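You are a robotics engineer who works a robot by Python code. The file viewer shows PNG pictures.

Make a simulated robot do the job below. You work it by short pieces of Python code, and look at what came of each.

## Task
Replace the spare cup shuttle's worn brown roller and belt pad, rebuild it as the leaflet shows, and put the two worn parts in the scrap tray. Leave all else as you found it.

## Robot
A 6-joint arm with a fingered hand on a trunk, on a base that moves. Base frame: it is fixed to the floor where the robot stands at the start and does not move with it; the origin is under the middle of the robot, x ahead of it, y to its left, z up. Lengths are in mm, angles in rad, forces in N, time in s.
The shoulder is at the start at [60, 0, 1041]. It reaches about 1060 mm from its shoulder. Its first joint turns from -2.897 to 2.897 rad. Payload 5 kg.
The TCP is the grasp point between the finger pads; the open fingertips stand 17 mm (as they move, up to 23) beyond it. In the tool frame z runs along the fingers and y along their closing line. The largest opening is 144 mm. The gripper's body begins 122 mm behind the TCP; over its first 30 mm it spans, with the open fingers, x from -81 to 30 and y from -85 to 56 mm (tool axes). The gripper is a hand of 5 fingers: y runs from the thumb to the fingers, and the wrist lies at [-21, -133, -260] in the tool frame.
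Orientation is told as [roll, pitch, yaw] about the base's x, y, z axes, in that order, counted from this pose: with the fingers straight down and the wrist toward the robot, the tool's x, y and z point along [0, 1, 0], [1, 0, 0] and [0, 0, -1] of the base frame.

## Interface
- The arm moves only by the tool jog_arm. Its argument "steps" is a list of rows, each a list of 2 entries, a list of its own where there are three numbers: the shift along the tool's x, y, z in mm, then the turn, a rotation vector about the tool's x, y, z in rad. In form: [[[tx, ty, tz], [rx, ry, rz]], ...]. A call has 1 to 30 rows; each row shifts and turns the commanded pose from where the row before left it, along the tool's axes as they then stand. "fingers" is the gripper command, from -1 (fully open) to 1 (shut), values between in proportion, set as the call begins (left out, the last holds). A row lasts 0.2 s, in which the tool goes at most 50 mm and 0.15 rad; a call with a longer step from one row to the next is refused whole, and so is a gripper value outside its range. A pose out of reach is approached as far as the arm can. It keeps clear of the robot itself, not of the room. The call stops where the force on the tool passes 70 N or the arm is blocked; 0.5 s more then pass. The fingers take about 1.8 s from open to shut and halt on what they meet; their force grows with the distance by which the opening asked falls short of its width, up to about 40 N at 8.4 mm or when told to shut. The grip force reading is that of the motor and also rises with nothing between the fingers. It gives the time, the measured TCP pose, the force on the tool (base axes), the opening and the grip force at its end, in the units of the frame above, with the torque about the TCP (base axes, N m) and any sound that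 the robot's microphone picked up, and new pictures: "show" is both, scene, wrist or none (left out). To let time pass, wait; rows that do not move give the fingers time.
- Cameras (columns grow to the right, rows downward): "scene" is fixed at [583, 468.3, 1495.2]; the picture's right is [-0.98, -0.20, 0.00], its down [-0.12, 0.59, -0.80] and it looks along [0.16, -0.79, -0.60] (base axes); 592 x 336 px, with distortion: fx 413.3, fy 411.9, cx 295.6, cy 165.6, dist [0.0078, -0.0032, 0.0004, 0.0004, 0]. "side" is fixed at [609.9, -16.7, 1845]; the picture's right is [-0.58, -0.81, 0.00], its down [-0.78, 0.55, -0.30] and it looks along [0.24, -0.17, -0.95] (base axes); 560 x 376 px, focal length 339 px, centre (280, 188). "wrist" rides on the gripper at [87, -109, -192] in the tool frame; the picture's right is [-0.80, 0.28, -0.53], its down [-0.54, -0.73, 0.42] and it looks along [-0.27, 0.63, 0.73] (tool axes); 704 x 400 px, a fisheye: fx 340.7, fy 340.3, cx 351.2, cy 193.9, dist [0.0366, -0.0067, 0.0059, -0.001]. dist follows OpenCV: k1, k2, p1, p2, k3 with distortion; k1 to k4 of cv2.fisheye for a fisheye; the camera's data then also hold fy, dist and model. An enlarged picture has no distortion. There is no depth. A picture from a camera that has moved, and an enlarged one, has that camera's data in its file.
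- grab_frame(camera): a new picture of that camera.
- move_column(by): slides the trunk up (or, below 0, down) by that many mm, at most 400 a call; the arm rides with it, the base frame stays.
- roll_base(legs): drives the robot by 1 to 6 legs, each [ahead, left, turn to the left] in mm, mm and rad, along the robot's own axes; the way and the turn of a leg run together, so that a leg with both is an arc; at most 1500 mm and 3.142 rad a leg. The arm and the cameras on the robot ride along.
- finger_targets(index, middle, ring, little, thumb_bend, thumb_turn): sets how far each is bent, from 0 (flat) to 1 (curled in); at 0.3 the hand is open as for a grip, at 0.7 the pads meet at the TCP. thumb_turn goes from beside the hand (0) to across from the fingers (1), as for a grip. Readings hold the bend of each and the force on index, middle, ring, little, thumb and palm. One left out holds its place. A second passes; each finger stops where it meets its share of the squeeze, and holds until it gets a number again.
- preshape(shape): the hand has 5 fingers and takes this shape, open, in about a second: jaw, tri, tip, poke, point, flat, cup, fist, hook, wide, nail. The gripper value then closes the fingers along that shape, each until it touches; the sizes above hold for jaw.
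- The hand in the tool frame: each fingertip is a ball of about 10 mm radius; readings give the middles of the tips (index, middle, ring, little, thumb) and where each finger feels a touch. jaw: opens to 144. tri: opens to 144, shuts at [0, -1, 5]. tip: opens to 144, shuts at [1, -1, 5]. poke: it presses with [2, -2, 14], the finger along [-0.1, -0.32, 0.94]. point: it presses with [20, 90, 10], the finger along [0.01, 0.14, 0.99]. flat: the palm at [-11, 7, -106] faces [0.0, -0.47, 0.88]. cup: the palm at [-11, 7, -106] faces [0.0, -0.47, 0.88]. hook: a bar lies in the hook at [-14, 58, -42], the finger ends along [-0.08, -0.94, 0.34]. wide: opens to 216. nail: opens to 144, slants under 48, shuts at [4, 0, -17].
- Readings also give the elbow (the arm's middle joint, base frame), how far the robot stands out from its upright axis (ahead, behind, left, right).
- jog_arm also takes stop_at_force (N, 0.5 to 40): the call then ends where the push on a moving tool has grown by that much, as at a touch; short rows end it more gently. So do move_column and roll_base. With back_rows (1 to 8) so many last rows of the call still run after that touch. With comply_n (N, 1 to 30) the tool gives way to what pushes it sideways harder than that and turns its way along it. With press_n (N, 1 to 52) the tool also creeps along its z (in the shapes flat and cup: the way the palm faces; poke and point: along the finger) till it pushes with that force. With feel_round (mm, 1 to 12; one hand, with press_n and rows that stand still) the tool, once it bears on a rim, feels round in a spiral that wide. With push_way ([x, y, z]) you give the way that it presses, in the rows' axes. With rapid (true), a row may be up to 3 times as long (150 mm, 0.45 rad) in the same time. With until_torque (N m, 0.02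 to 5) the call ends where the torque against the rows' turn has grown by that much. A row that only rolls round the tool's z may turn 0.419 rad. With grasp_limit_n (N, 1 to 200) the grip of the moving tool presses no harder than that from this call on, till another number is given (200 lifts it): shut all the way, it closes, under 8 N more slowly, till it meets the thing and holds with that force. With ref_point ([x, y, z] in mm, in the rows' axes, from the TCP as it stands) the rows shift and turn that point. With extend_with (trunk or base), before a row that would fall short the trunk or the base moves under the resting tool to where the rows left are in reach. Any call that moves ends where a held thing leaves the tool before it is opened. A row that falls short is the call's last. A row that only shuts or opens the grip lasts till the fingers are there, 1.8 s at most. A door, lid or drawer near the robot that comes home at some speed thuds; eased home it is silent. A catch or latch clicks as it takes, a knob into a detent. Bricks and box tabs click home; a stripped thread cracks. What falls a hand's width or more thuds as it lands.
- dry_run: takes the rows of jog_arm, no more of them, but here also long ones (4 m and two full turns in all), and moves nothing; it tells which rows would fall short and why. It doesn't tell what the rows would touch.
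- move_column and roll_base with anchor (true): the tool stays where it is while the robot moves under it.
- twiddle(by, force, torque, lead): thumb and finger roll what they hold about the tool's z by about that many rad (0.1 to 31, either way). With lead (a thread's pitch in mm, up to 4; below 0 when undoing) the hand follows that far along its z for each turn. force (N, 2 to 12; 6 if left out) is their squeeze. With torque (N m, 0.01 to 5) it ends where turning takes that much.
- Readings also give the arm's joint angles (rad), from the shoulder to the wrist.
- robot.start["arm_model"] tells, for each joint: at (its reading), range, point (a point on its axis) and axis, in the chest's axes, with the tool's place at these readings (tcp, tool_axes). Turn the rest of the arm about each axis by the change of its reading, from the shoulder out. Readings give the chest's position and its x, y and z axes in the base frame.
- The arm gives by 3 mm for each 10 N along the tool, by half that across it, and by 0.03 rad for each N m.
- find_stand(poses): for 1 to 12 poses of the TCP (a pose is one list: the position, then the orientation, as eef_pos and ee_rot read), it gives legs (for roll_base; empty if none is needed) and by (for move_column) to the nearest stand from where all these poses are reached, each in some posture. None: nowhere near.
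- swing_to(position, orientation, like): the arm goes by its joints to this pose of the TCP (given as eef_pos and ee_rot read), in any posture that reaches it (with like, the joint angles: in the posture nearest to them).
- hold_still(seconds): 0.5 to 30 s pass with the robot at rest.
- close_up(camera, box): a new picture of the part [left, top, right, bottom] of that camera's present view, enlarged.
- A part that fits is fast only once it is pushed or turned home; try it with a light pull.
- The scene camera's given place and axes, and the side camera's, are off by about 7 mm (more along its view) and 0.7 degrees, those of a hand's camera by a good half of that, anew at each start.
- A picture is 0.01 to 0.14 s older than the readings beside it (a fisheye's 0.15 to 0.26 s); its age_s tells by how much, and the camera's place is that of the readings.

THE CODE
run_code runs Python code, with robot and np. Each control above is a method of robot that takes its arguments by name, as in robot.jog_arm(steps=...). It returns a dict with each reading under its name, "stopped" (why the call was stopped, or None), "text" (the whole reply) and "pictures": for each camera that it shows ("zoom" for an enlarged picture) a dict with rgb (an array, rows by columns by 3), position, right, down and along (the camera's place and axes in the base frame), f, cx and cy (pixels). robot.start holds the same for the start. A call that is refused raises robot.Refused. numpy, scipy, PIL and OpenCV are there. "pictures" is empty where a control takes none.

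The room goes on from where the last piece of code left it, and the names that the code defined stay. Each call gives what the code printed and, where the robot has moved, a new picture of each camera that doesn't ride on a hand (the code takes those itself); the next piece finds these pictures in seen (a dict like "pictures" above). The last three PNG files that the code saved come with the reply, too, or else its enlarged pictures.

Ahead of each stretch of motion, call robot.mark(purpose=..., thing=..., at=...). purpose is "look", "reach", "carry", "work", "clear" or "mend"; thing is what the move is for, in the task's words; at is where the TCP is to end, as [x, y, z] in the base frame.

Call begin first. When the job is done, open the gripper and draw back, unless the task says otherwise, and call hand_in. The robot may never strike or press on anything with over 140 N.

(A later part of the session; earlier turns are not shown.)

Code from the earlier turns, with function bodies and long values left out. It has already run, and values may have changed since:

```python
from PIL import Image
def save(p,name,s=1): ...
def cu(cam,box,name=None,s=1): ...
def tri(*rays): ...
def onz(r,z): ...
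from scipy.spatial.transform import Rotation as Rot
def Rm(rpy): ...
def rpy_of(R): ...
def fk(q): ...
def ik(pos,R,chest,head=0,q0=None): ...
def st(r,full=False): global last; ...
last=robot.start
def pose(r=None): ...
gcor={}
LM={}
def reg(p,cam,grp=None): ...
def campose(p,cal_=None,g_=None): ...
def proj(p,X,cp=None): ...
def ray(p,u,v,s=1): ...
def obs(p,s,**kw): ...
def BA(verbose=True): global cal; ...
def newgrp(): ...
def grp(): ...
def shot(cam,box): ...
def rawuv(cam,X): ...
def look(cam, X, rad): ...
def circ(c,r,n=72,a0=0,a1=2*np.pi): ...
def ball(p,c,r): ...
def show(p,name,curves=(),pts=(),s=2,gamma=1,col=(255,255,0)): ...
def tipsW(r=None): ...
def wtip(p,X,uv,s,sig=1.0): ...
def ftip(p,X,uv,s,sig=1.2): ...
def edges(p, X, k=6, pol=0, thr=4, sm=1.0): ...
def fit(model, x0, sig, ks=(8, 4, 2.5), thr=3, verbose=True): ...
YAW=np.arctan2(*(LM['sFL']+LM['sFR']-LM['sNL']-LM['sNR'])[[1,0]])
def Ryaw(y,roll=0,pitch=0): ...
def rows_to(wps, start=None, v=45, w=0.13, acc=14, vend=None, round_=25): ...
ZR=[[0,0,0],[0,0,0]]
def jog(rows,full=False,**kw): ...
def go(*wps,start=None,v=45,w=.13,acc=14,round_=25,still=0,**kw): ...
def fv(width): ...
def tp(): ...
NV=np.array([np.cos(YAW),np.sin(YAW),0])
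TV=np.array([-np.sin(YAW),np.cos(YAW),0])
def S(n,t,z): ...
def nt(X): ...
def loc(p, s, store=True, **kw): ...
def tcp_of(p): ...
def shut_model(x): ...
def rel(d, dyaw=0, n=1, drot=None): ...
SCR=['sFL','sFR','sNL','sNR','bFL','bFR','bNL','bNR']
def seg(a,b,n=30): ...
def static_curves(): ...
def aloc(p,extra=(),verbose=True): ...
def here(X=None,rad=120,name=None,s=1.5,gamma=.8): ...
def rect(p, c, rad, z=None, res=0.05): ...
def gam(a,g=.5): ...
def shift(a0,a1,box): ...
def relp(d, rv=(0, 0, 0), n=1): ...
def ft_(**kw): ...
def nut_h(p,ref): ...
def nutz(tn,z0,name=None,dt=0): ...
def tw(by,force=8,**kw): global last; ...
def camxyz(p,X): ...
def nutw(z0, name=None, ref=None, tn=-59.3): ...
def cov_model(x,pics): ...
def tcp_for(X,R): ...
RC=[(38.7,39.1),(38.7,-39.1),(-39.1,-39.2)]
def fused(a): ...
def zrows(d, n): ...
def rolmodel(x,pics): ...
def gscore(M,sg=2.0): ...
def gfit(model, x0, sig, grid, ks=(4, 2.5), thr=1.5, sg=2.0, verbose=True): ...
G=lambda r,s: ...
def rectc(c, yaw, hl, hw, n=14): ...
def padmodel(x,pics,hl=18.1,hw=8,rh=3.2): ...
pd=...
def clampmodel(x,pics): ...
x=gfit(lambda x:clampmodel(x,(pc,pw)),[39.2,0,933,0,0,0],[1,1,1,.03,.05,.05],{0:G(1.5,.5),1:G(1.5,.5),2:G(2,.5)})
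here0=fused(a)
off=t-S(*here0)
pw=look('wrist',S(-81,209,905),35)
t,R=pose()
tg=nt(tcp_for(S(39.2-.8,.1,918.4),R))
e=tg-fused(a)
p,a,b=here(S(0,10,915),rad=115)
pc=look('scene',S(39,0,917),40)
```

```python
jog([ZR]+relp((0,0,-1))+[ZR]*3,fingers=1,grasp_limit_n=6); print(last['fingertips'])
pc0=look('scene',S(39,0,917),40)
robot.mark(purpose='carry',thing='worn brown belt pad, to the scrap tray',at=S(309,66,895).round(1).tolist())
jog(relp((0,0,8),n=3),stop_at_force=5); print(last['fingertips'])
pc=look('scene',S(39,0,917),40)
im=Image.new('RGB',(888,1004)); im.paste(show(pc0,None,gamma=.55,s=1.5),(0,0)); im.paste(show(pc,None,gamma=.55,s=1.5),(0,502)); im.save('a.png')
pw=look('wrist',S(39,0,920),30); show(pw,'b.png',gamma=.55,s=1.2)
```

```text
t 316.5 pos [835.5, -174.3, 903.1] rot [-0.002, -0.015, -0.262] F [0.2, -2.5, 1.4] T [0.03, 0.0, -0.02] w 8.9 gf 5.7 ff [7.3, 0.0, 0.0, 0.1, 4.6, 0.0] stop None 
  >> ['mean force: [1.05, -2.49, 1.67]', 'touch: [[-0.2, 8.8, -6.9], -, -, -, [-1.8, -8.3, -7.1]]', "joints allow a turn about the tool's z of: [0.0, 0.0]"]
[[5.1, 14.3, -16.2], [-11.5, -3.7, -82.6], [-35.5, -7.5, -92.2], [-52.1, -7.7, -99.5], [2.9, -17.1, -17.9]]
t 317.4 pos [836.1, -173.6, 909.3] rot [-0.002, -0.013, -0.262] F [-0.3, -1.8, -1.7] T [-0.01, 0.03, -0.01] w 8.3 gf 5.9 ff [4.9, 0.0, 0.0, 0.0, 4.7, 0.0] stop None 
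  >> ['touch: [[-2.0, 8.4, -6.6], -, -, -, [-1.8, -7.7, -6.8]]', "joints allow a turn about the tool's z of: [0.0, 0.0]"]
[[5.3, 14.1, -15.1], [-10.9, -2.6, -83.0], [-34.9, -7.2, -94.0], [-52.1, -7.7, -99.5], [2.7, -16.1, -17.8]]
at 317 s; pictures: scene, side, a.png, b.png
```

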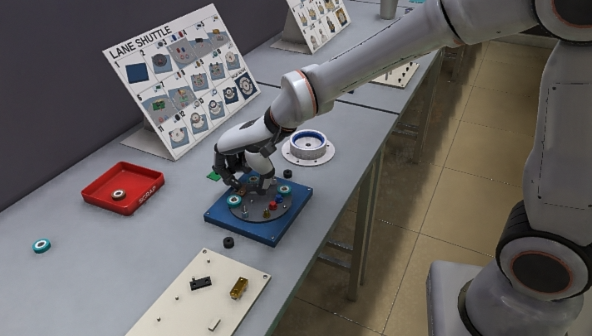

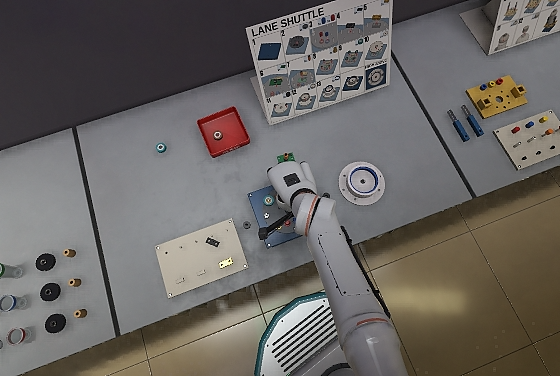

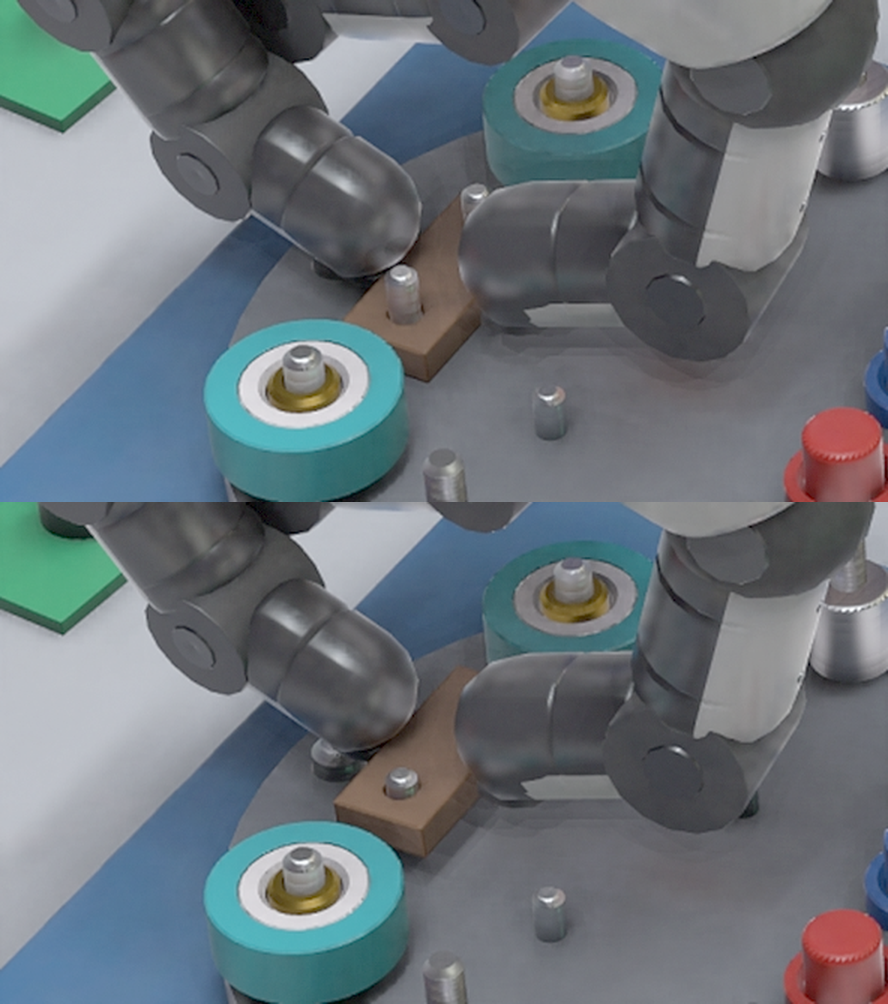

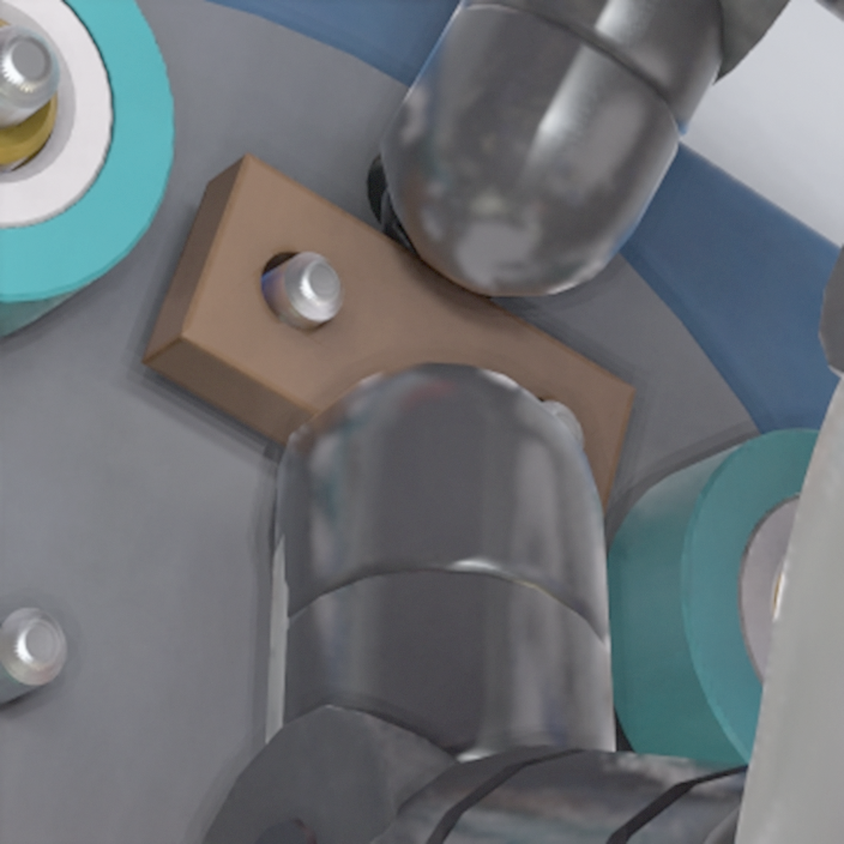

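```python
jog(relp((0,-.6,3))+relp((0,0,13),n=3),stop_at_force=5); print(last['fingertips'])
p,a,b=here(S(0,10,915),rad=115); print(fused(a))
pc=look('scene',S(39,0,927),40); pw=look('wrist',S(39,0,930),35)
show(pc,'a.png',gamma=.55,s=1.5); show(pw,'b.png',gamma=.55,s=1.2)
```

```text
t 318.6 pos [835.0, -174.9, 925.8] rot [-0.002, -0.013, -0.262] F [1.2, 0.3, 0.3] T [0.01, -0.01, 0.0] w 8.3 gf 6.0 ff [5.4, 0.0, 0.0, 0.1, 5.3, 0.0] stop None 
  >> ['touch: [[-1.9, 7.5, -7.2], -, -, -, [-2.0, -7.7, -7.6]]', "joints allow a turn about the tool's z of: [0.0, 0.0]"]
[[5.3, 14.1, -15.1], [-10.9, -2.6, -83.0], [-34.9, -7.2, -94.0], [-52.1, -7.7, -99.5], [3.2, -17.0, -17.8]]
aloc [ 0.21 -0.82 -1.19 -0.27 -0.18  0.77] n 314 med 0.26 TCP [ 40.23  -3.65 924.17] [ -1.12 -11.41  -2.37]
[ 40.18  -3.75 924.97]
at 319 s; pictures: scene, side, a.png, b.png
```

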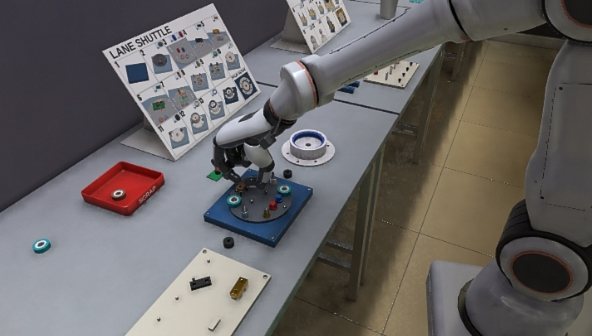

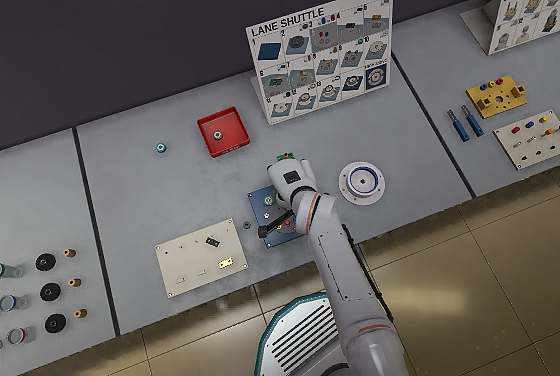

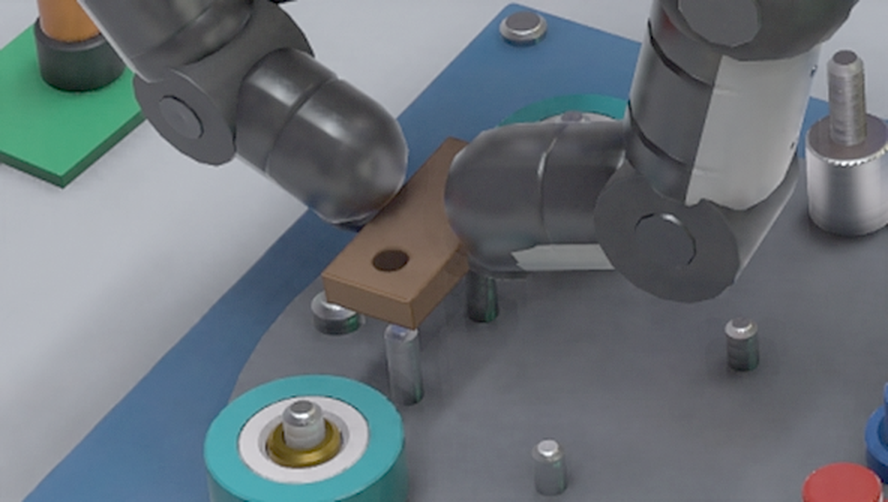

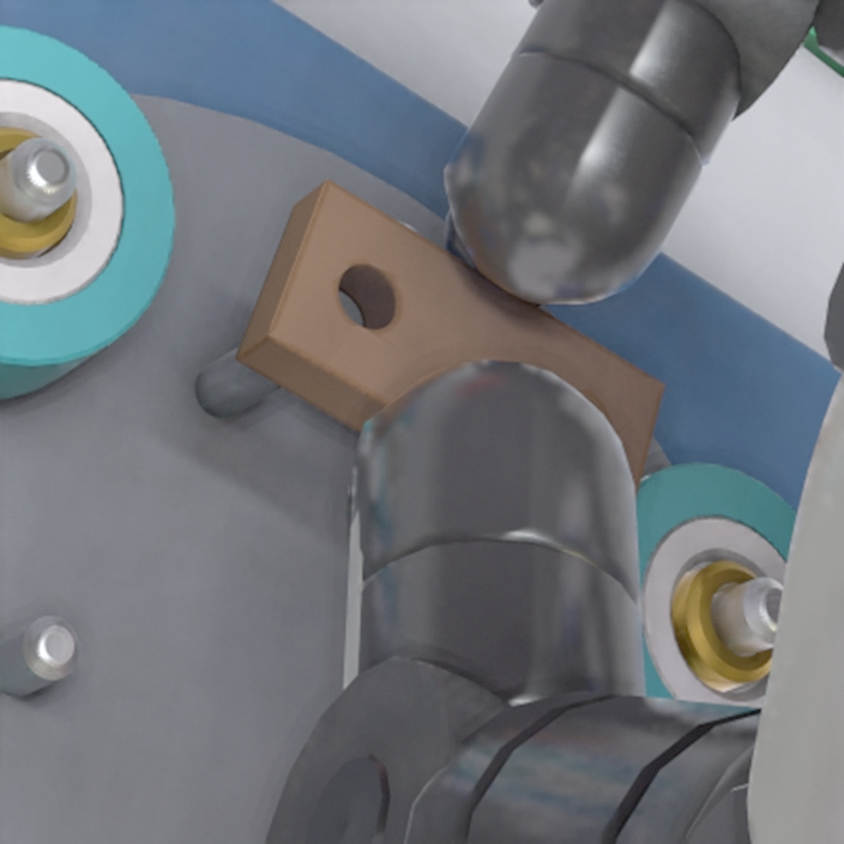

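```python
t,R=pose()
robot.mark(purpose='carry',thing='worn brown belt pad, to the scrap tray',at=S(308,62,897).round(1).tolist())
go((t+[0,0,28],R),(S(308,62,950),R),(S(308,62,903),R),v=45,acc=11,round_=22)
jog(relp((0,0,896-last['eef_pos'][2]),n=3),stop_at_force=2.5); print(last['fingertips'])
robot.mark(purpose='clear',thing='worn brown belt pad',at=S(308,62,940).round(1).tolist())
jog([ZR],fingers=fv(22))
pw=look('wrist',S(302,90,895),95); show(pw,'c.png',gamma=.7,s=1)
t,R=pose()
RP=Rot.from_rotvec([0,0,pd[3]]).as_matrix()@R
Pc=S(*pd[:3]); tgW=Pc-RP@np.array([6.2,-.8,0]); tgW[2]=886.2
robot.mark(purpose='reach',thing='new black belt pad',at=tgW.round(1).tolist())
go((t+[0,0,50],R),(tgW+[0,0,55]+off,RP),(tgW+[0,0,20]+off,RP),v=48,acc=13,round_=22)
XC=[]
p,a,b=here(S(-10,200,890),rad=120,name='a.png'); print(nt(tgW),fused(a))
```

```text
t 321.5 pos [1108.9, -179.6, 904.5] rot [-0.001, -0.011, -0.261] F [-0.4, 0.5, 0.9] T [0.03, 0.01, 0.0] w 8.5 gf 6.0 ff [4.7, 0.0, 0.0, 0.1, 4.6, 0.0] stop None 
  >> ['touch: [[-2.2, 6.9, -6.5], -, -, -, [-1.9, -9.7, -6.3]]', "joints allow a turn about the tool's z of: [1.047, -0.873]"]
t 322.5 pos [1109.8, -179.7, 894.4] rot [-0.001, -0.011, -0.261] F [0.4, 0.1, -0.1] T [-0.01, 0.02, -0.01] w 7.8 gf 5.6 ff [5.0, 0.0, 0.1, 0.0, 5.0, 0.0] stop None 
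  >> ['touch: [[-1.3, 8.6, -7.0], -, -, -, [-1.9, -8.1, -7.3]]', "joints allow a turn about the tool's z of: [1.047, -0.873]"]
[[4.6, 14.2, -15.0], [-10.9, -2.6, -83.0], [-36.2, -5.4, -93.1], [-51.8, -7.0, -101.4], [2.6, -16.4, -18.0]]
t 324.0 pos [1109.8, -179.8, 894.5] rot [-0.001, -0.014, -0.26] F [1.3, 0.2, 1.1] T [-0.03, 0.02, 0.01] w 23.2 gf 0.1 ff [0.0, 0.0, 0.0, 0.0, 0.0, 0.0] stop None 
  >> ['mean force: [-0.1, 0.08, -0.06]', "joints allow a turn about the tool's z of: [1.047, -0.873]"]
t 327.1 pos [837.2, 59.5, 906.9] rot [0.002, -0.018, -1.008] F [0.5, 0.3, 0.1] T [0.0, -0.03, -0.01] w 23.2 gf 0.1 ff [0.1, 0.0, 0.0, 0.0, 0.0, 0.0] stop None 
  >> ["joints allow a turn about the tool's z of: [2.618, -0.873]"]
aloc [ 2.8   2.04  0.09 -0.04 -0.3  -0.19] n 51 med 0.49 TCP [-14.05 226.58 905.95] [   0.51  -16.24 -749.55]
[-16.53 222.16 886.2 ] [-15.1  225.68 906.34]
at 327 s; pictures: scene, side, c.png, a.png
```

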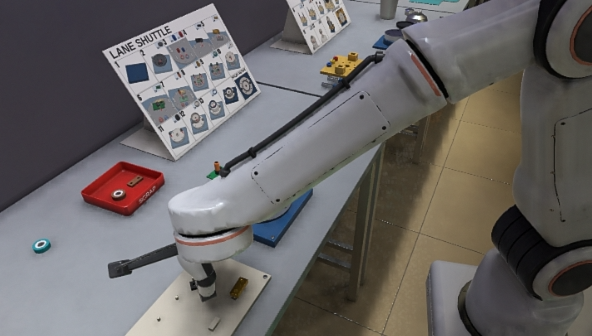

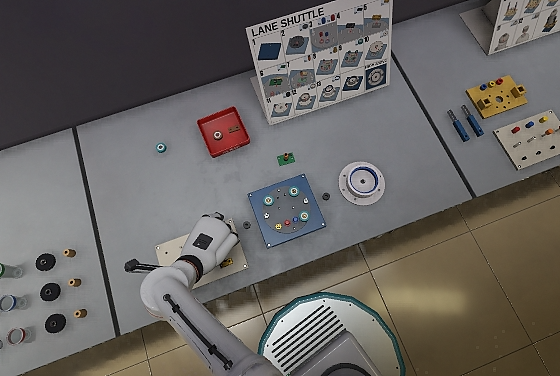

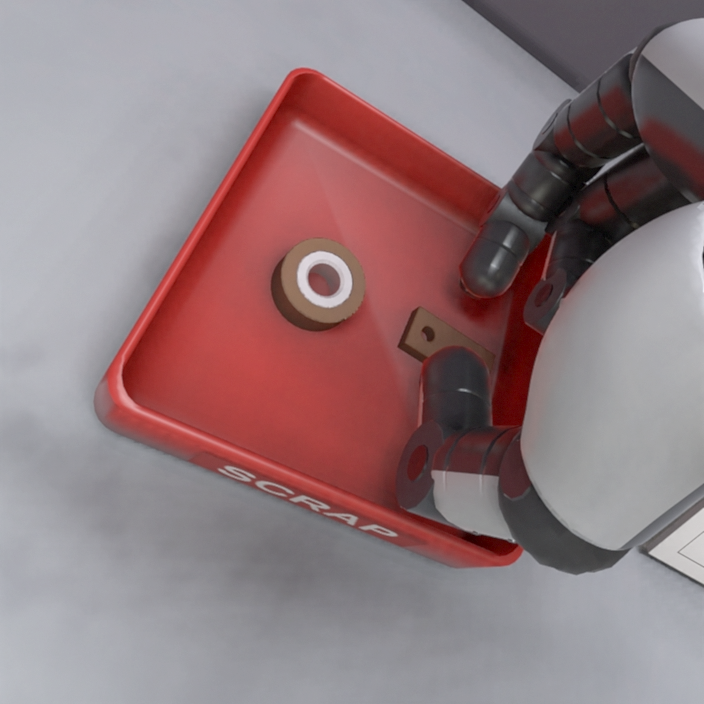

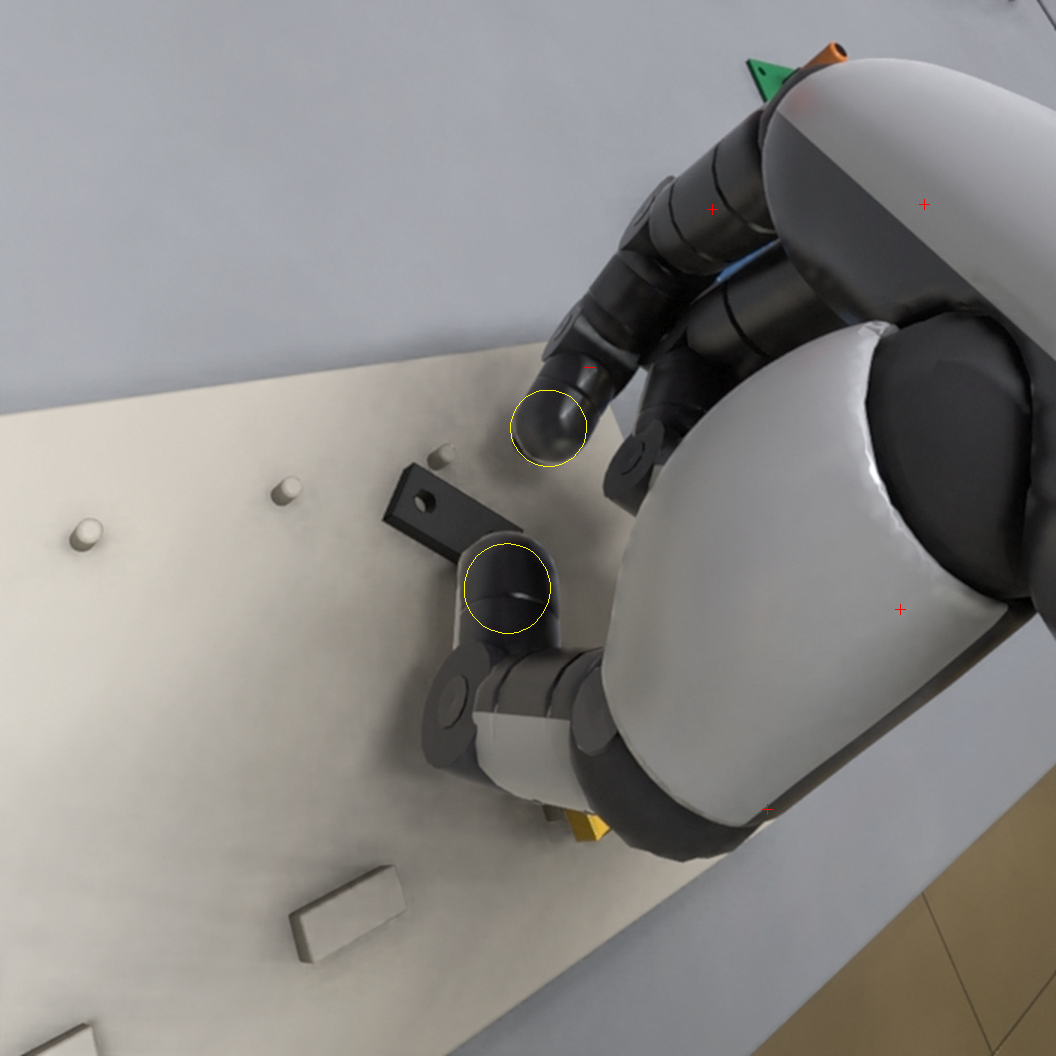

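```python
def raw(X,rad):
    # wrist picture whose camera height is averaged with the arm's reading
    p=look('wrist',X,rad); gcor[p['grp']]=np.zeros(6); a,b=tcp_of(p)
    gcor[p['grp']]=np.r_[0,0,(pose()[0][2]-.3-a[2])/2,0,0,0]; a,b=tcp_of(p); return p,a,b
pw,a,b=raw(Pc,35)
x=gfit(lambda x:padmodel([x[0],x[1],pd[2],x[2]],(pw,),*pd[4:]),[pd[0],pd[1],pd[3]],[1,1,.02],{0:G(3,.3),1:G(3,.3)})
print('pad in tool',b.T@(S(x[0],x[1],pd[2])-a),'yaw off',x[2]-(rpy_of(b)[2]-YAW))
show(pw,'a.png',[m[1] for m in padmodel([x[0],x[1],pd[2],x[2]],(pw,),*pd[4:])],gamma=.5,s=1)
want=S(x[0],x[1],0)-b@np.array([6.2,-.8,0]); e=nt(want)-nt(a); e[2]=0; print(e)
jog(zrows((e[0],e[1],-13),3))
pw,a,b=raw(Pc,35)
x=gfit(lambda x:padmodel([x[0],x[1],pd[2],x[2]],(pw,),*pd[4:]),[pd[0],pd[1],pd[3]],[1,1,.02],{0:G(3,.3),1:G(3,.3)})
print('pad in tool',b.T@(S(x[0],x[1],pd[2])-a),'yaw off',x[2]-(rpy_of(b)[2]-YAW))
show(pw,'b.png',[m[1] for m in padmodel([x[0],x[1],pd[2],x[2]],(pw,),*pd[4:])],gamma=.5,s=1)
```

```text
fit [-11.63 227.84  -0.76] n 53 med 0.32 sd [0.05 0.05 0.  ]
pad in tool [ 6.05  0.53 10.55] yaw off -0.0056426411662197085
[ 1.   -1.13  0.  ]
t 328.2 pos [837.0, 58.1, 894.5] rot [0.002, -0.016, -1.006] F [0.5, -0.1, 0.1] T [0.03, 0.0, 0.01] w 23.2 gf 0.0 ff [0.1, 0.1, 0.0, 0.1, 0.0, 0.0] stop None 
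  >> ["joints allow a turn about the tool's z of: [2.618, -0.873]"]
fit [-11.32 226.52  -0.75] n 57 med 0.39 sd [0.05 0.05 0.  ]
pad in tool [ 6.01 -0.91 -1.87] yaw off -0.003920909201930334
at 328 s; pictures: scene, side, a.png, b.png
```

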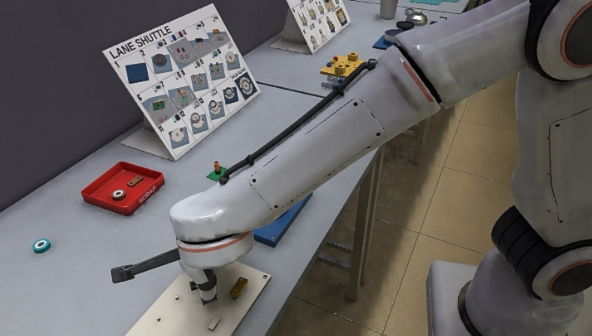

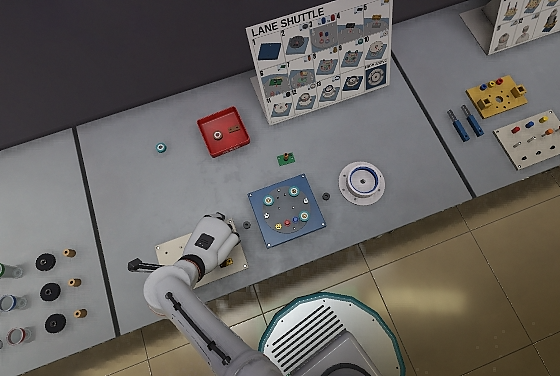

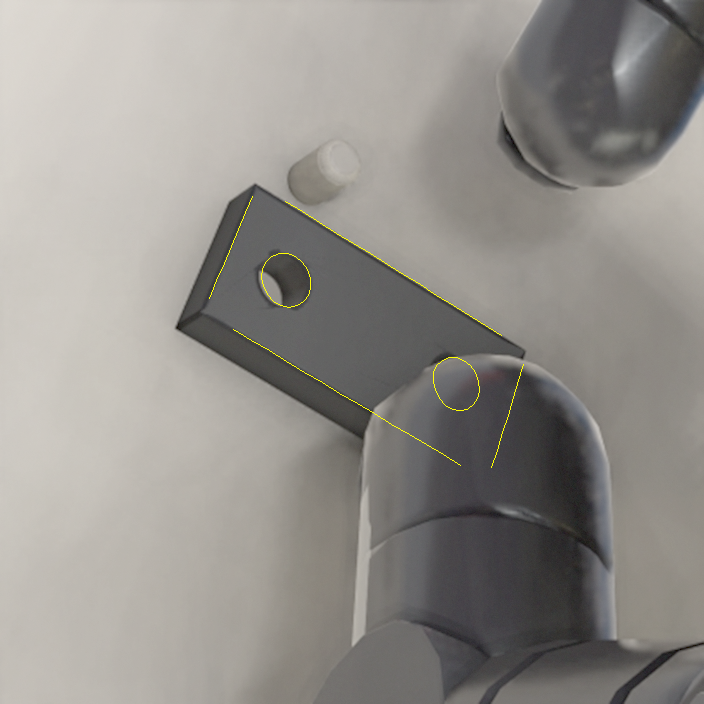

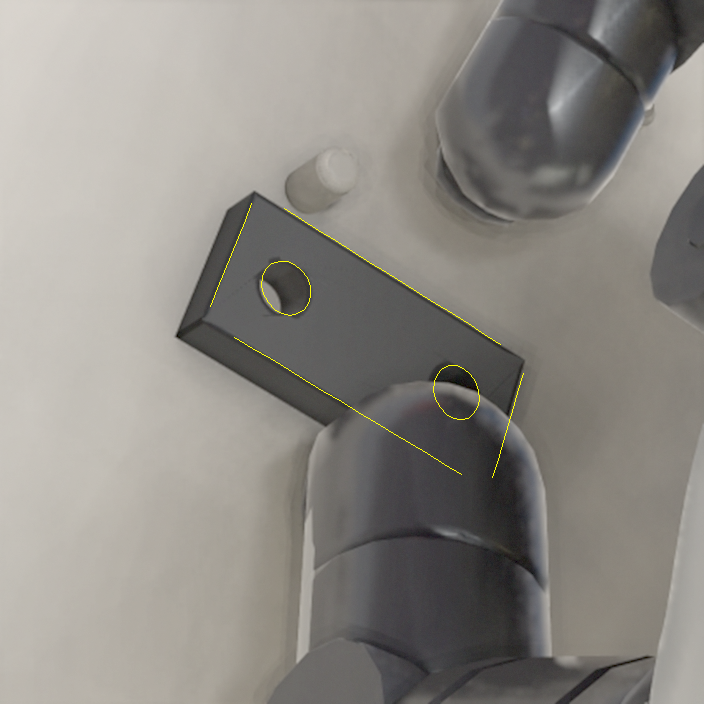

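```python
jog(relp((0,0,-5),n=2)+relp((0,0,-7),n=6)+relp((0,0,1.6)),stop_at_force=1.8,back_rows=1); print(last['fingertips'])
jog([ZR]*4,fingers=1,grasp_limit_n=6); print(last['fingertips'])
pw0,a,b=raw(Pc,35)
robot.mark(purpose='carry',thing='new black belt pad, onto its two pins',at=S(40,-6,903).round(1).tolist())
jog(relp((0,0,16),n=3),stop_at_force=4); print(last['fingertips'])
pw,a,b=raw(Pc+[0,0,16],35)
Image.fromarray(np.hstack([gam(np.asarray(q['rgb']),.5) for q in (pw0,pw)])).save('a.png')
```

```text
t 330.3 pos [839.2, 57.4, 883.7] rot [0.002, -0.018, -1.008] F [-0.8, 0.3, -0.4] T [0.0, 0.03, -0.01] w 23.2 gf 0.0 ff [0.3, 0.1, 0.0, 0.0, 0.0, 0.0] stop None 
  >> ['touch: [[8.9, 15.6, -4.8], -, -, -, -]', "joints allow a turn about the tool's z of: [2.618, -0.873]"]
[[3.6, 21.3, -15.8], [-12.7, -5.4, -67.0], [-35.8, -9.9, -78.4], [-50.9, -12.3, -88.0], [2.1, -22.8, -17.6]]
t 332.2 pos [839.2, 57.3, 884.1] rot [0.002, -0.018, -1.008] F [0.3, -1.0, 1.3] T [-0.01, 0.0, -0.05] w 8.7 gf 6.7 ff [5.6, 0.0, 0.0, 0.1, 5.3, 0.0] stop None 
  >> ['mean force: [0.0, -0.16, 0.75]', 'touch: [[1.5, 7.1, -9.1], -, -, -, [-0.5, -8.1, -8.9]]', "joints allow a turn about the tool's z of: [2.618, -0.873]"]
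[[5.2, 14.4, -15.9], [-11.7, -3.5, -81.2], [-34.5, -9.0, -91.3], [-51.6, -8.8, -98.6], [2.7, -17.6, -18.1]]
t 333.2 pos [838.6, 58.8, 899.5] rot [0.002, -0.018, -1.008] F [0.0, -0.2, 0.2] T [-0.02, 0.0, 0.0] w 8.7 gf 6.3 ff [5.1, 0.0, 0.0, 0.0, 5.0, 0.1] stop None 
  >> ['touch: [[0.8, 6.2, -8.9], -, -, -, [0.1, -9.3, -8.6]]', "joints allow a turn about the tool's z of: [2.618, -0.873]"]
[[4.3, 13.7, -15.1], [-12.4, -2.4, -82.8], [-35.6, -5.8, -94.3], [-51.5, -8.0, -99.9], [2.7, -17.6, -18.1]]
at 333 s; pictures: scene, side, a.png
```

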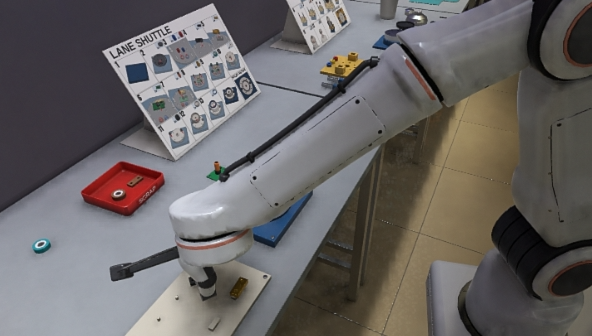

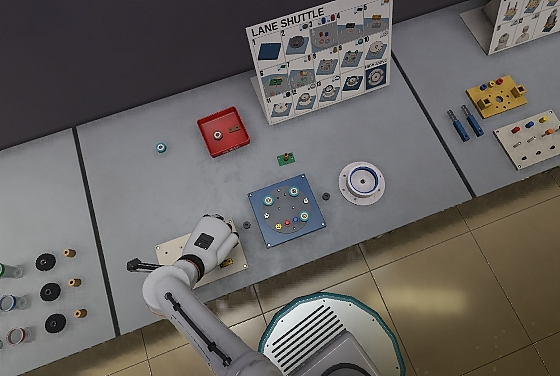

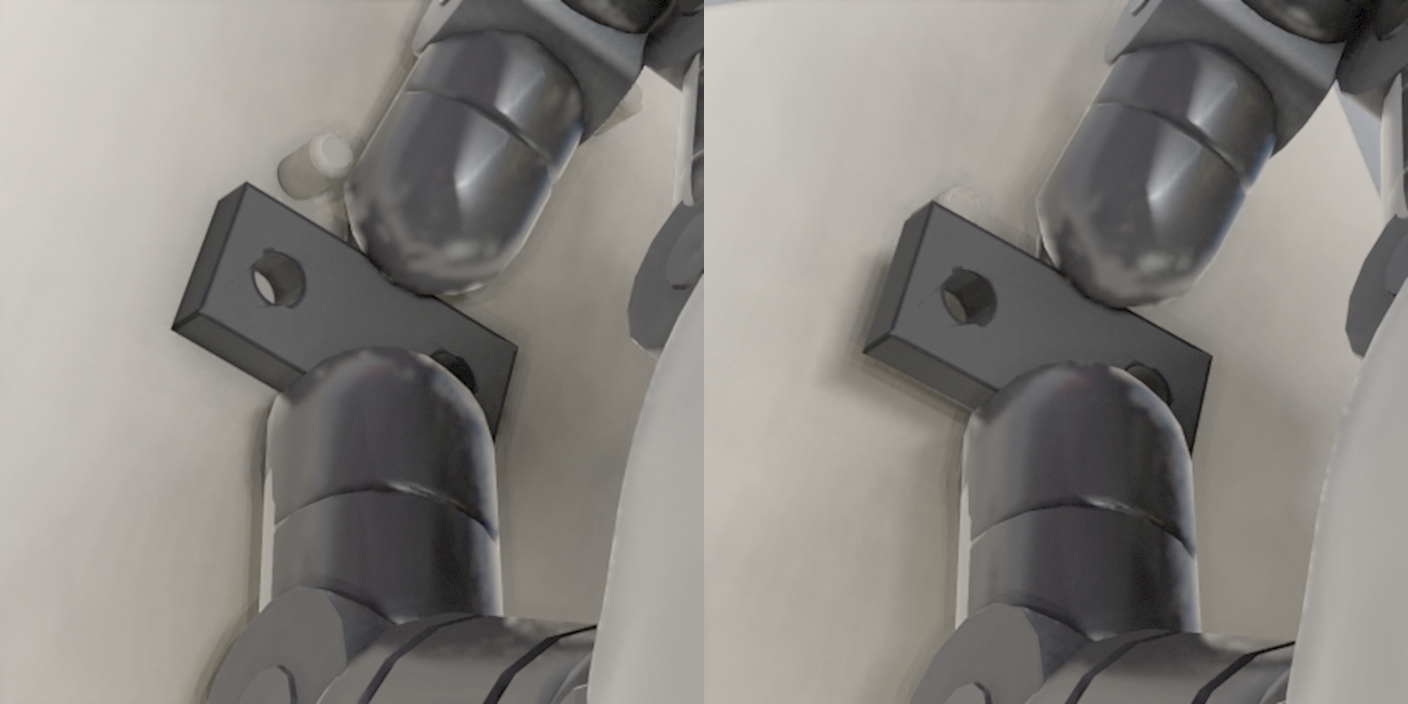

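```python
def boxmodel(x,pics,hl,hw,rh,th,holes=(11,-11)):
    # x: n,t,z of the top's middle, yaw, tilt about n, tilt about t
    Rr=Rot.from_rotvec(x[4]*NV+x[5]*TV).as_matrix(); c=S(*x[:3]); L=np.cos(x[3])*TV-np.sin(x[3])*NV
    top=rectc(c,x[3],hl,hw); bot=rectc(c-[0,0,th],x[3],hl,hw); M=[]
    for q in pics:
        cv=[top[0],top[1],top[2][-5:],top[3],bot[2][-5:],bot[3]]+[circ(c+h*L,rh,20) for h in holes]
        M+=[(q,(k-c)@Rr.T+c) for k in cv]
    return M
yw=rpy_of(b)[2]-YAW
c0=nt(a+b@np.array([6.2,-1,-11.2]))
x=gfit(lambda x:boxmodel(x,(pw,),17.9,7.9,2.9,5.3),[*c0,yw,0,0],[1,1,.4,.05,.03,.03],{0:G(1.5,.3),1:G(1.5,.3),3:G(.08,.02)})
padT=b.T@(S(*x[:3])-a); dyaw=x[3]-yw; print(padT,dyaw,x[4:])
show(pw,'c.png',[m[1] for m in boxmodel(x,(pw,),17.9,7.9,2.9,5.3)],gamma=.5,s=1)
t,R=pose(); R2=Rot.from_rotvec([0,0,-x[3]]).as_matrix()@R
tgW=S(39.4,.1,935)-R2@padT; print(nt(tgW))
go((t+[0,0,52],R),(tgW+[0,0,27]+off,R2),(tgW+off,R2),v=40,acc=10,round_=20); print(last['fingertips'])
XC=[circ(S(-.2,0,906.6),68.8,80,1.3,3.6)]+[circ(S(a_,b_,920.45),14.85,30) for a_,b_ in RC]
p,a,b=here(S(0,10,915),rad=115); print(fused(a))
pc=look('scene',S(39,5,922),42); pw=look('wrist',S(35,10,925),42)
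c0=nt(a+b@padT)
x=gfit(lambda x:boxmodel(x,(pw,pc),17.9,7.9,2.9,5.3),[*c0,0,0,0],[1,1,1,.05,.03,.03],{0:G(1.2,.3),1:G(1.2,.3),2:G(1.5,.5)}); print(c0,x[3:]*1e3)
PINS=[(39.45,11.05,920.7),(39.45,-10.95,920.7),(38.5,39.06,925.9),(38.4,-39,926),(8.5,19.1,913.9)]
pins=[circ(S(*q),1.5,16) for q in PINS]+[circ(S(q[0],q[1],906.6),2.5,16) for q in PINS[:2]]
show(pw,'a.png',[m[1] for m in boxmodel(x,(pw,),17.9,7.9,2.9,5.3)]+pins,gamma=.5,s=1.5); show(pc,'b.png',[m[1] for m in boxmodel(x,(pc,),17.9,7.9,2.9,5.3)]+pins,gamma=.5,s=2)
```

```text
fit [-13.7  227.51 910.18  -0.7   -0.     0.03] n 65 med 0.36 sd [0.11 0.51 0.67 0.01 0.01 0.01]
[  5.06  -0.83 -11.22] 0.0500651705274221 [-0.    0.03]
[ 40.18  -4.98 923.78]
t 336.0 pos [835.0, -177.5, 924.3] rot [0.001, -0.015, -0.317] F [-0.5, -0.1, 0.6] T [-0.04, 0.0, 0.0] w 8.7 gf 5.6 ff [4.9, 0.0, 0.1, 0.1, 4.8, 0.0] stop None 
  >> ['touch: [[1.0, 6.3, -9.0], -, -, -, [0.3, -8.5, -10.1]]', "joints allow a turn about the tool's z of: [0.0, 0.0]"]
[[4.3, 13.7, -15.1], [-12.4, -2.4, -82.8], [-35.6, -5.8, -94.3], [-51.5, -8.0, -99.9], [2.7, -17.6, -18.1]]
aloc [-0.9   0.68 -1.42  0.04  1.2   0.82] n 309 med 0.22 TCP [ 40.92  -5.58 923.73] [  1.35 -14.23 -55.08]
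[ 40.86  -5.82 923.89]
fit [ 39.64   0.29 935.23   0.02  -0.02   0.02] n 146 med 0.48 sd [0.2  0.2  0.3  0.01 0.01 0.01]
[ 40.21  -0.48 934.95] [ 18.98 -18.46  22.88]
at 336 s; pictures: scene, side, c.png, a.png, b.png
```

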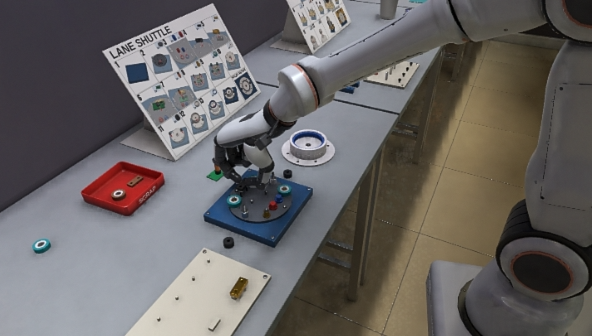

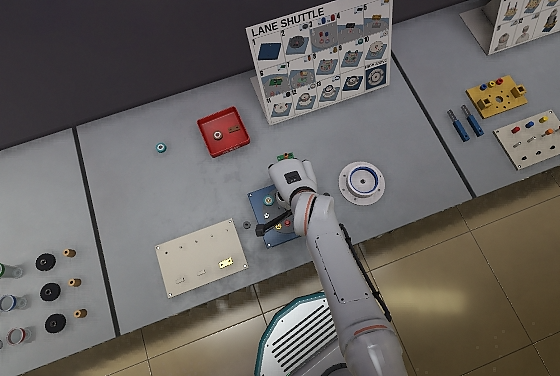

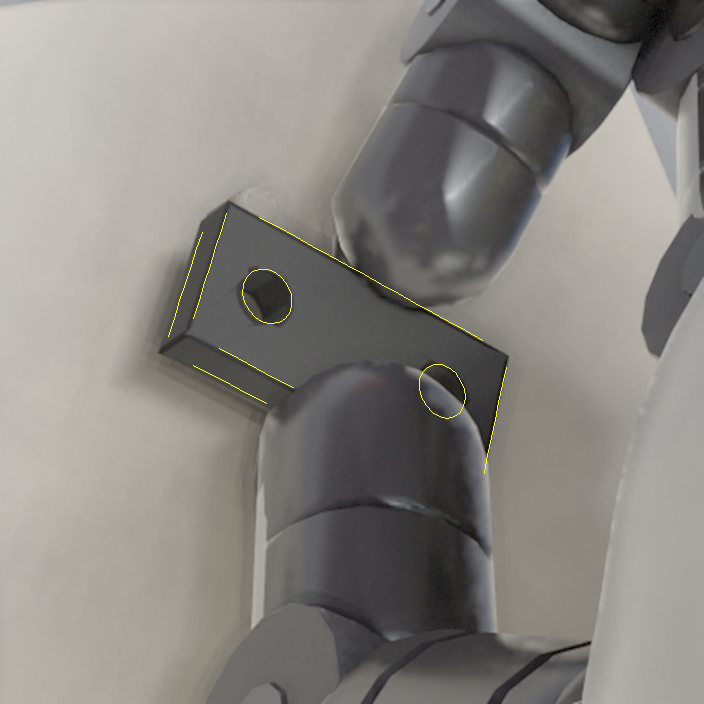

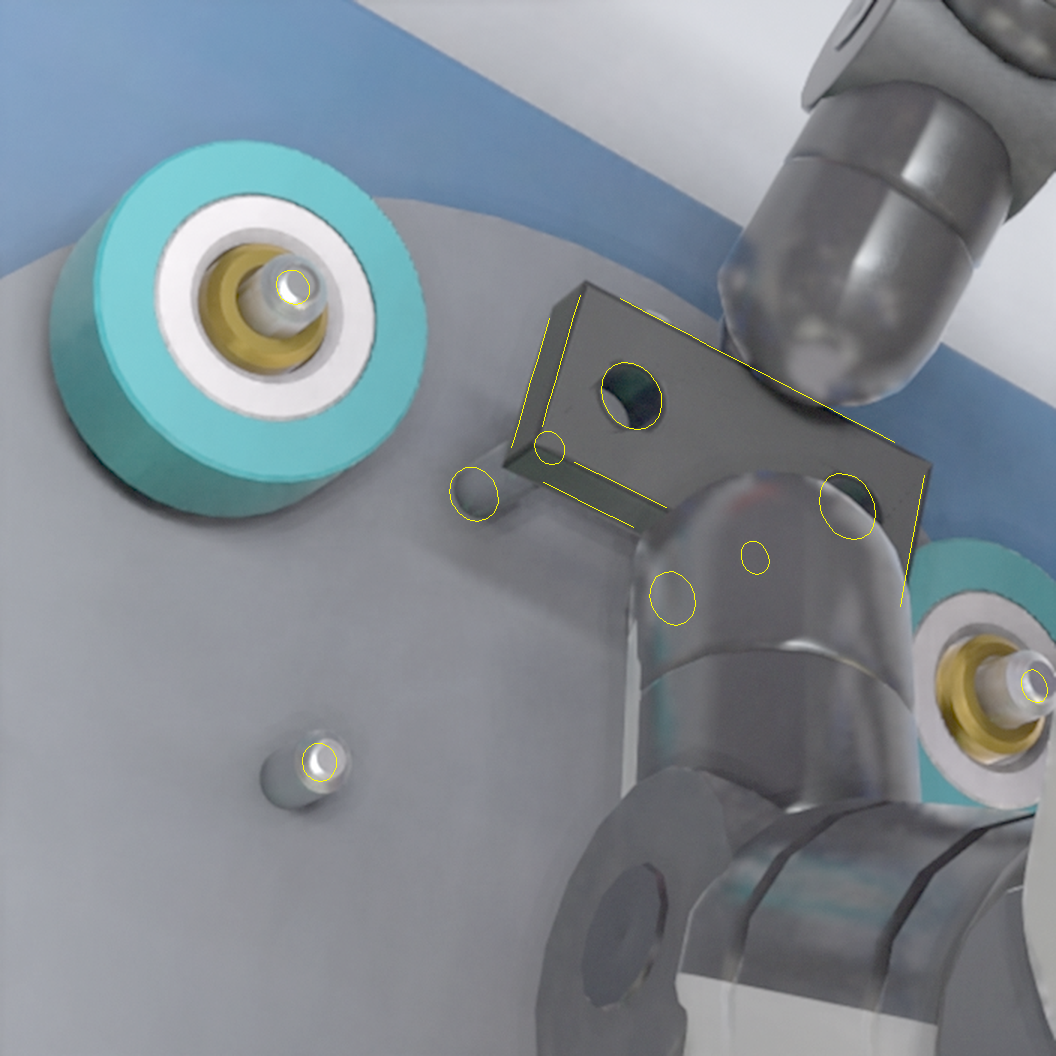

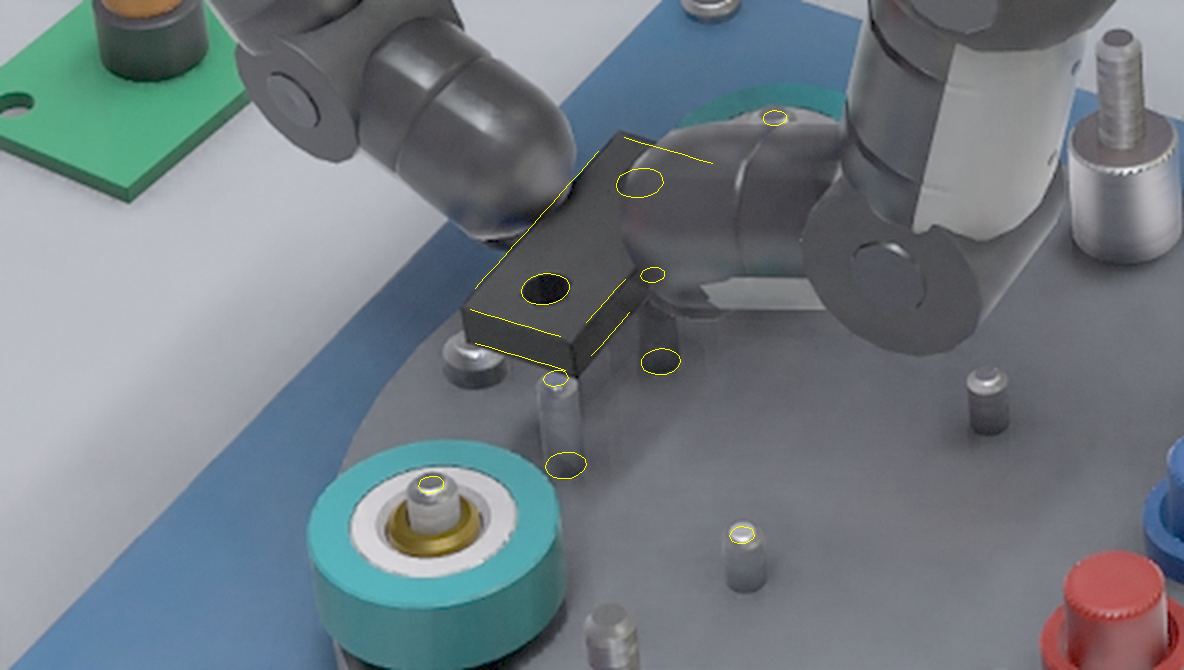

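```python
jog(relp((-.25,-.25,-7),(0,0,-.012),n=3))
p,a,b=here(S(0,10,915),rad=115); pc=look('scene',S(39,5,922),42); pw=look('wrist',S(35,10,925),42)
x=gfit(lambda x:boxmodel(x,(pw,pc),17.9,7.9,2.9,5.3),[39.4,0,x[2]-7,*x[3:]],[1,1,1,.05,.03,.03],{0:G(1.2,.3),1:G(1.2,.3),2:G(1.5,.5)}); print(x[3:]*1e3)
e=np.array([39.45,.05])-x[:2]; print(e)
if abs(e).max()<1.2:
    jog(relp((e[0]*.8,e[1]*.8,-1))+relp((0,0,-7),n=5),stop_at_force=2); print(last['fingertips'])
pc=look('scene',S(39,5,918),42); pw=look('wrist',S(35,10,920),42)
show(pw,'a.png',gamma=.5,s=1.2); show(pc,'b.png',gamma=.5,s=1.5)
```

```text
t 336.9 pos [834.8, -176.0, 918.3] rot [0.002, -0.016, -0.324] F [0.0, 0.4, -0.5] T [-0.01, -0.03, -0.02] w 8.3 gf 6.1 ff [4.9, 0.0, 0.0, 0.1, 5.2, 0.1] stop None 
  >> ['touch: [[1.3, 5.8, -8.6], -, -, -, [-0.5, -10.8, -8.3]]', "joints allow a turn about the tool's z of: [0.0, 0.0]"]
aloc [-1.03 -0.53  0.22 -0.9  -0.39  1.64] n 318 med 0.27 TCP [ 40.    -5.59 918.27] [  0.77 -13.69 -63.79]
fit [ 40.03  -0.45 927.53  -0.03  -0.05  -0.  ] n 142 med 0.75 sd [0.19 0.17 0.28 0.01 0.01 0.02]
[-34.43 -48.94  -2.43]
[-0.58  0.5 ]
t 338.4 pos [833.8, -176.7, 915.6] rot [0.002, -0.014, -0.324] F [-0.3, 0.5, -0.1] T [0.02, 0.03, -0.05] w 8.4 gf 5.8 ff [5.3, 0.0, 0.1, 0.0, 5.3, 0.1] stop stopped in row 5: the force on the tool changed by as much as was asked; the commanded pose now lies on the row's line, as far along as the tool got 
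  >> ['touch: [[1.5, 5.3, -8.6], -, -, -, [0.8, -9.6, -7.9]]', "joints allow a turn about the tool's z of: [0.0, 0.0]"]
[[4.9, 12.8, -15.4], [-12.4, -2.4, -82.8], [-35.6, -5.8, -94.3], [-51.5, -8.0, -99.9], [3.7, -18.7, -18.0]]
at 338 s; pictures: scene, side, a.png, b.png
```

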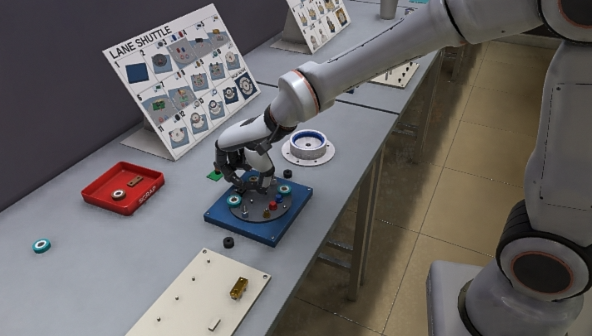

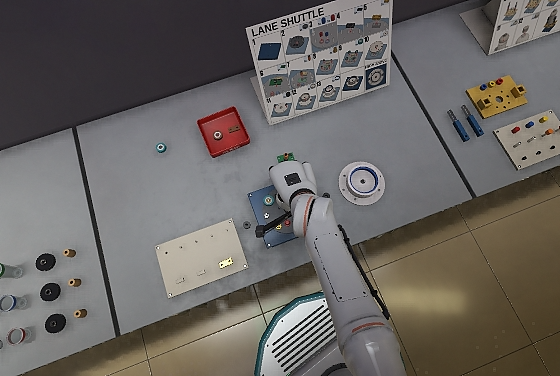

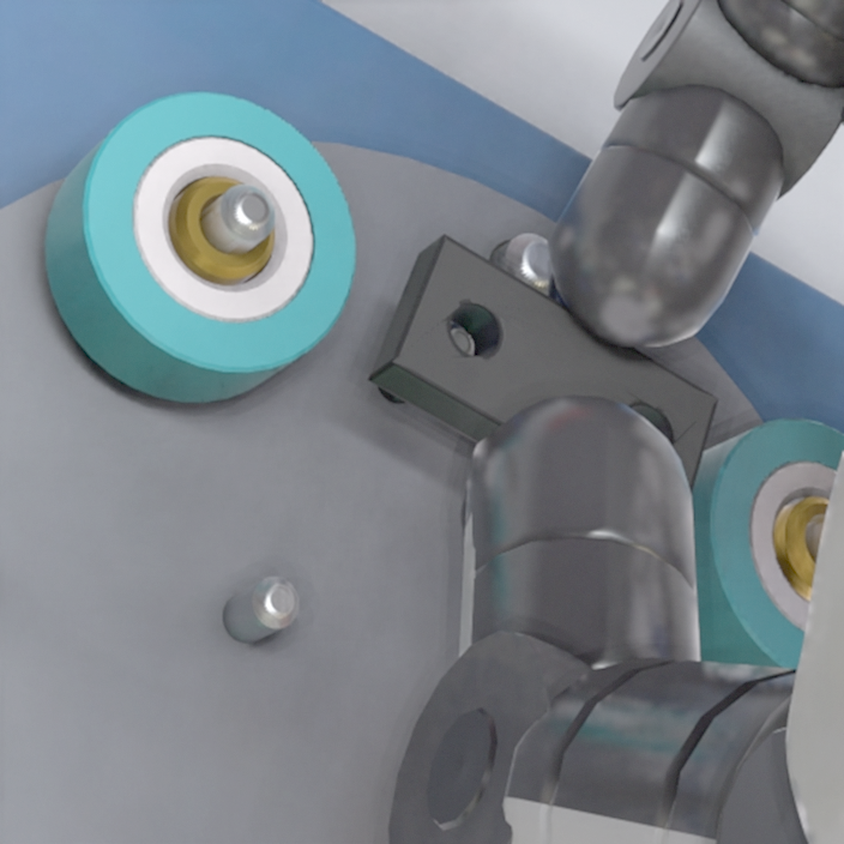

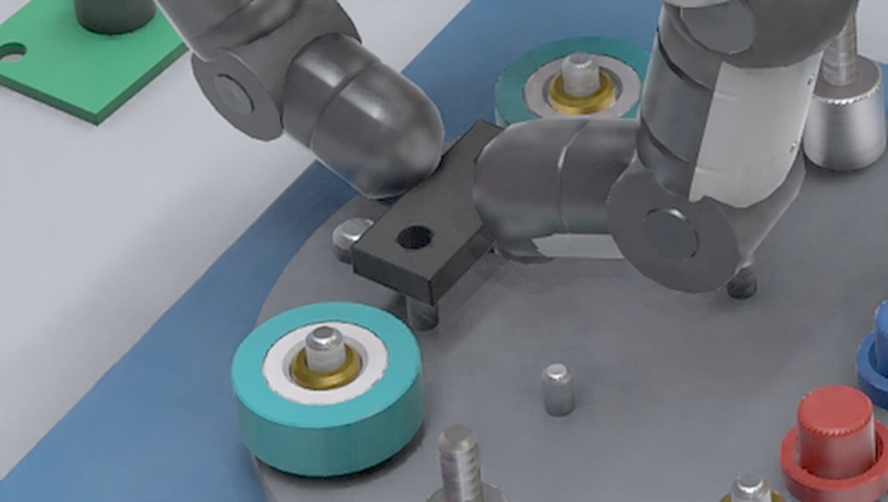

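```python
p,a,b=here(S(0,10,915),rad=115)
pw2=look('wrist',S(39,0,924),26); pc2=look('scene',S(39,0,922),28)
x=gfit(lambda x:boxmodel(x,(pw,pc),17.9,7.9,2.9,5.3),[39.4,0,925.5,0,0,0],[1,1,1,.05,.06,.1],{0:G(1.2,.4),1:G(1.2,.4),2:G(1,.5),3:G(.06,.03),5:G(.15,.075)}); print(x[3:]*1e3)
show(pw2,'a.png',[m[1] for m in boxmodel(x,(pw2,),17.9,7.9,2.9,5.3)]+pins,gamma=.45,s=1.5); show(pc2,'b.png',[m[1] for m in boxmodel(x,(pc2,),17.9,7.9,2.9,5.3)]+pins,gamma=.45,s=2)
```

```text
aloc [-1.16  0.03  0.35 -0.25 -0.22  0.61] n 315 med 0.26 TCP [ 39.61  -5.59 914.64] [  0.72 -14.97 -63.55]
fit [ 38.85   0.43 925.42  -0.05  -0.03   0.  ] n 147 med 0.74 sd [0.21 0.22 0.33 0.01 0.01 0.02]
[-46.63 -28.03   4.66]
at 338 s; pictures: a.png, b.png
```

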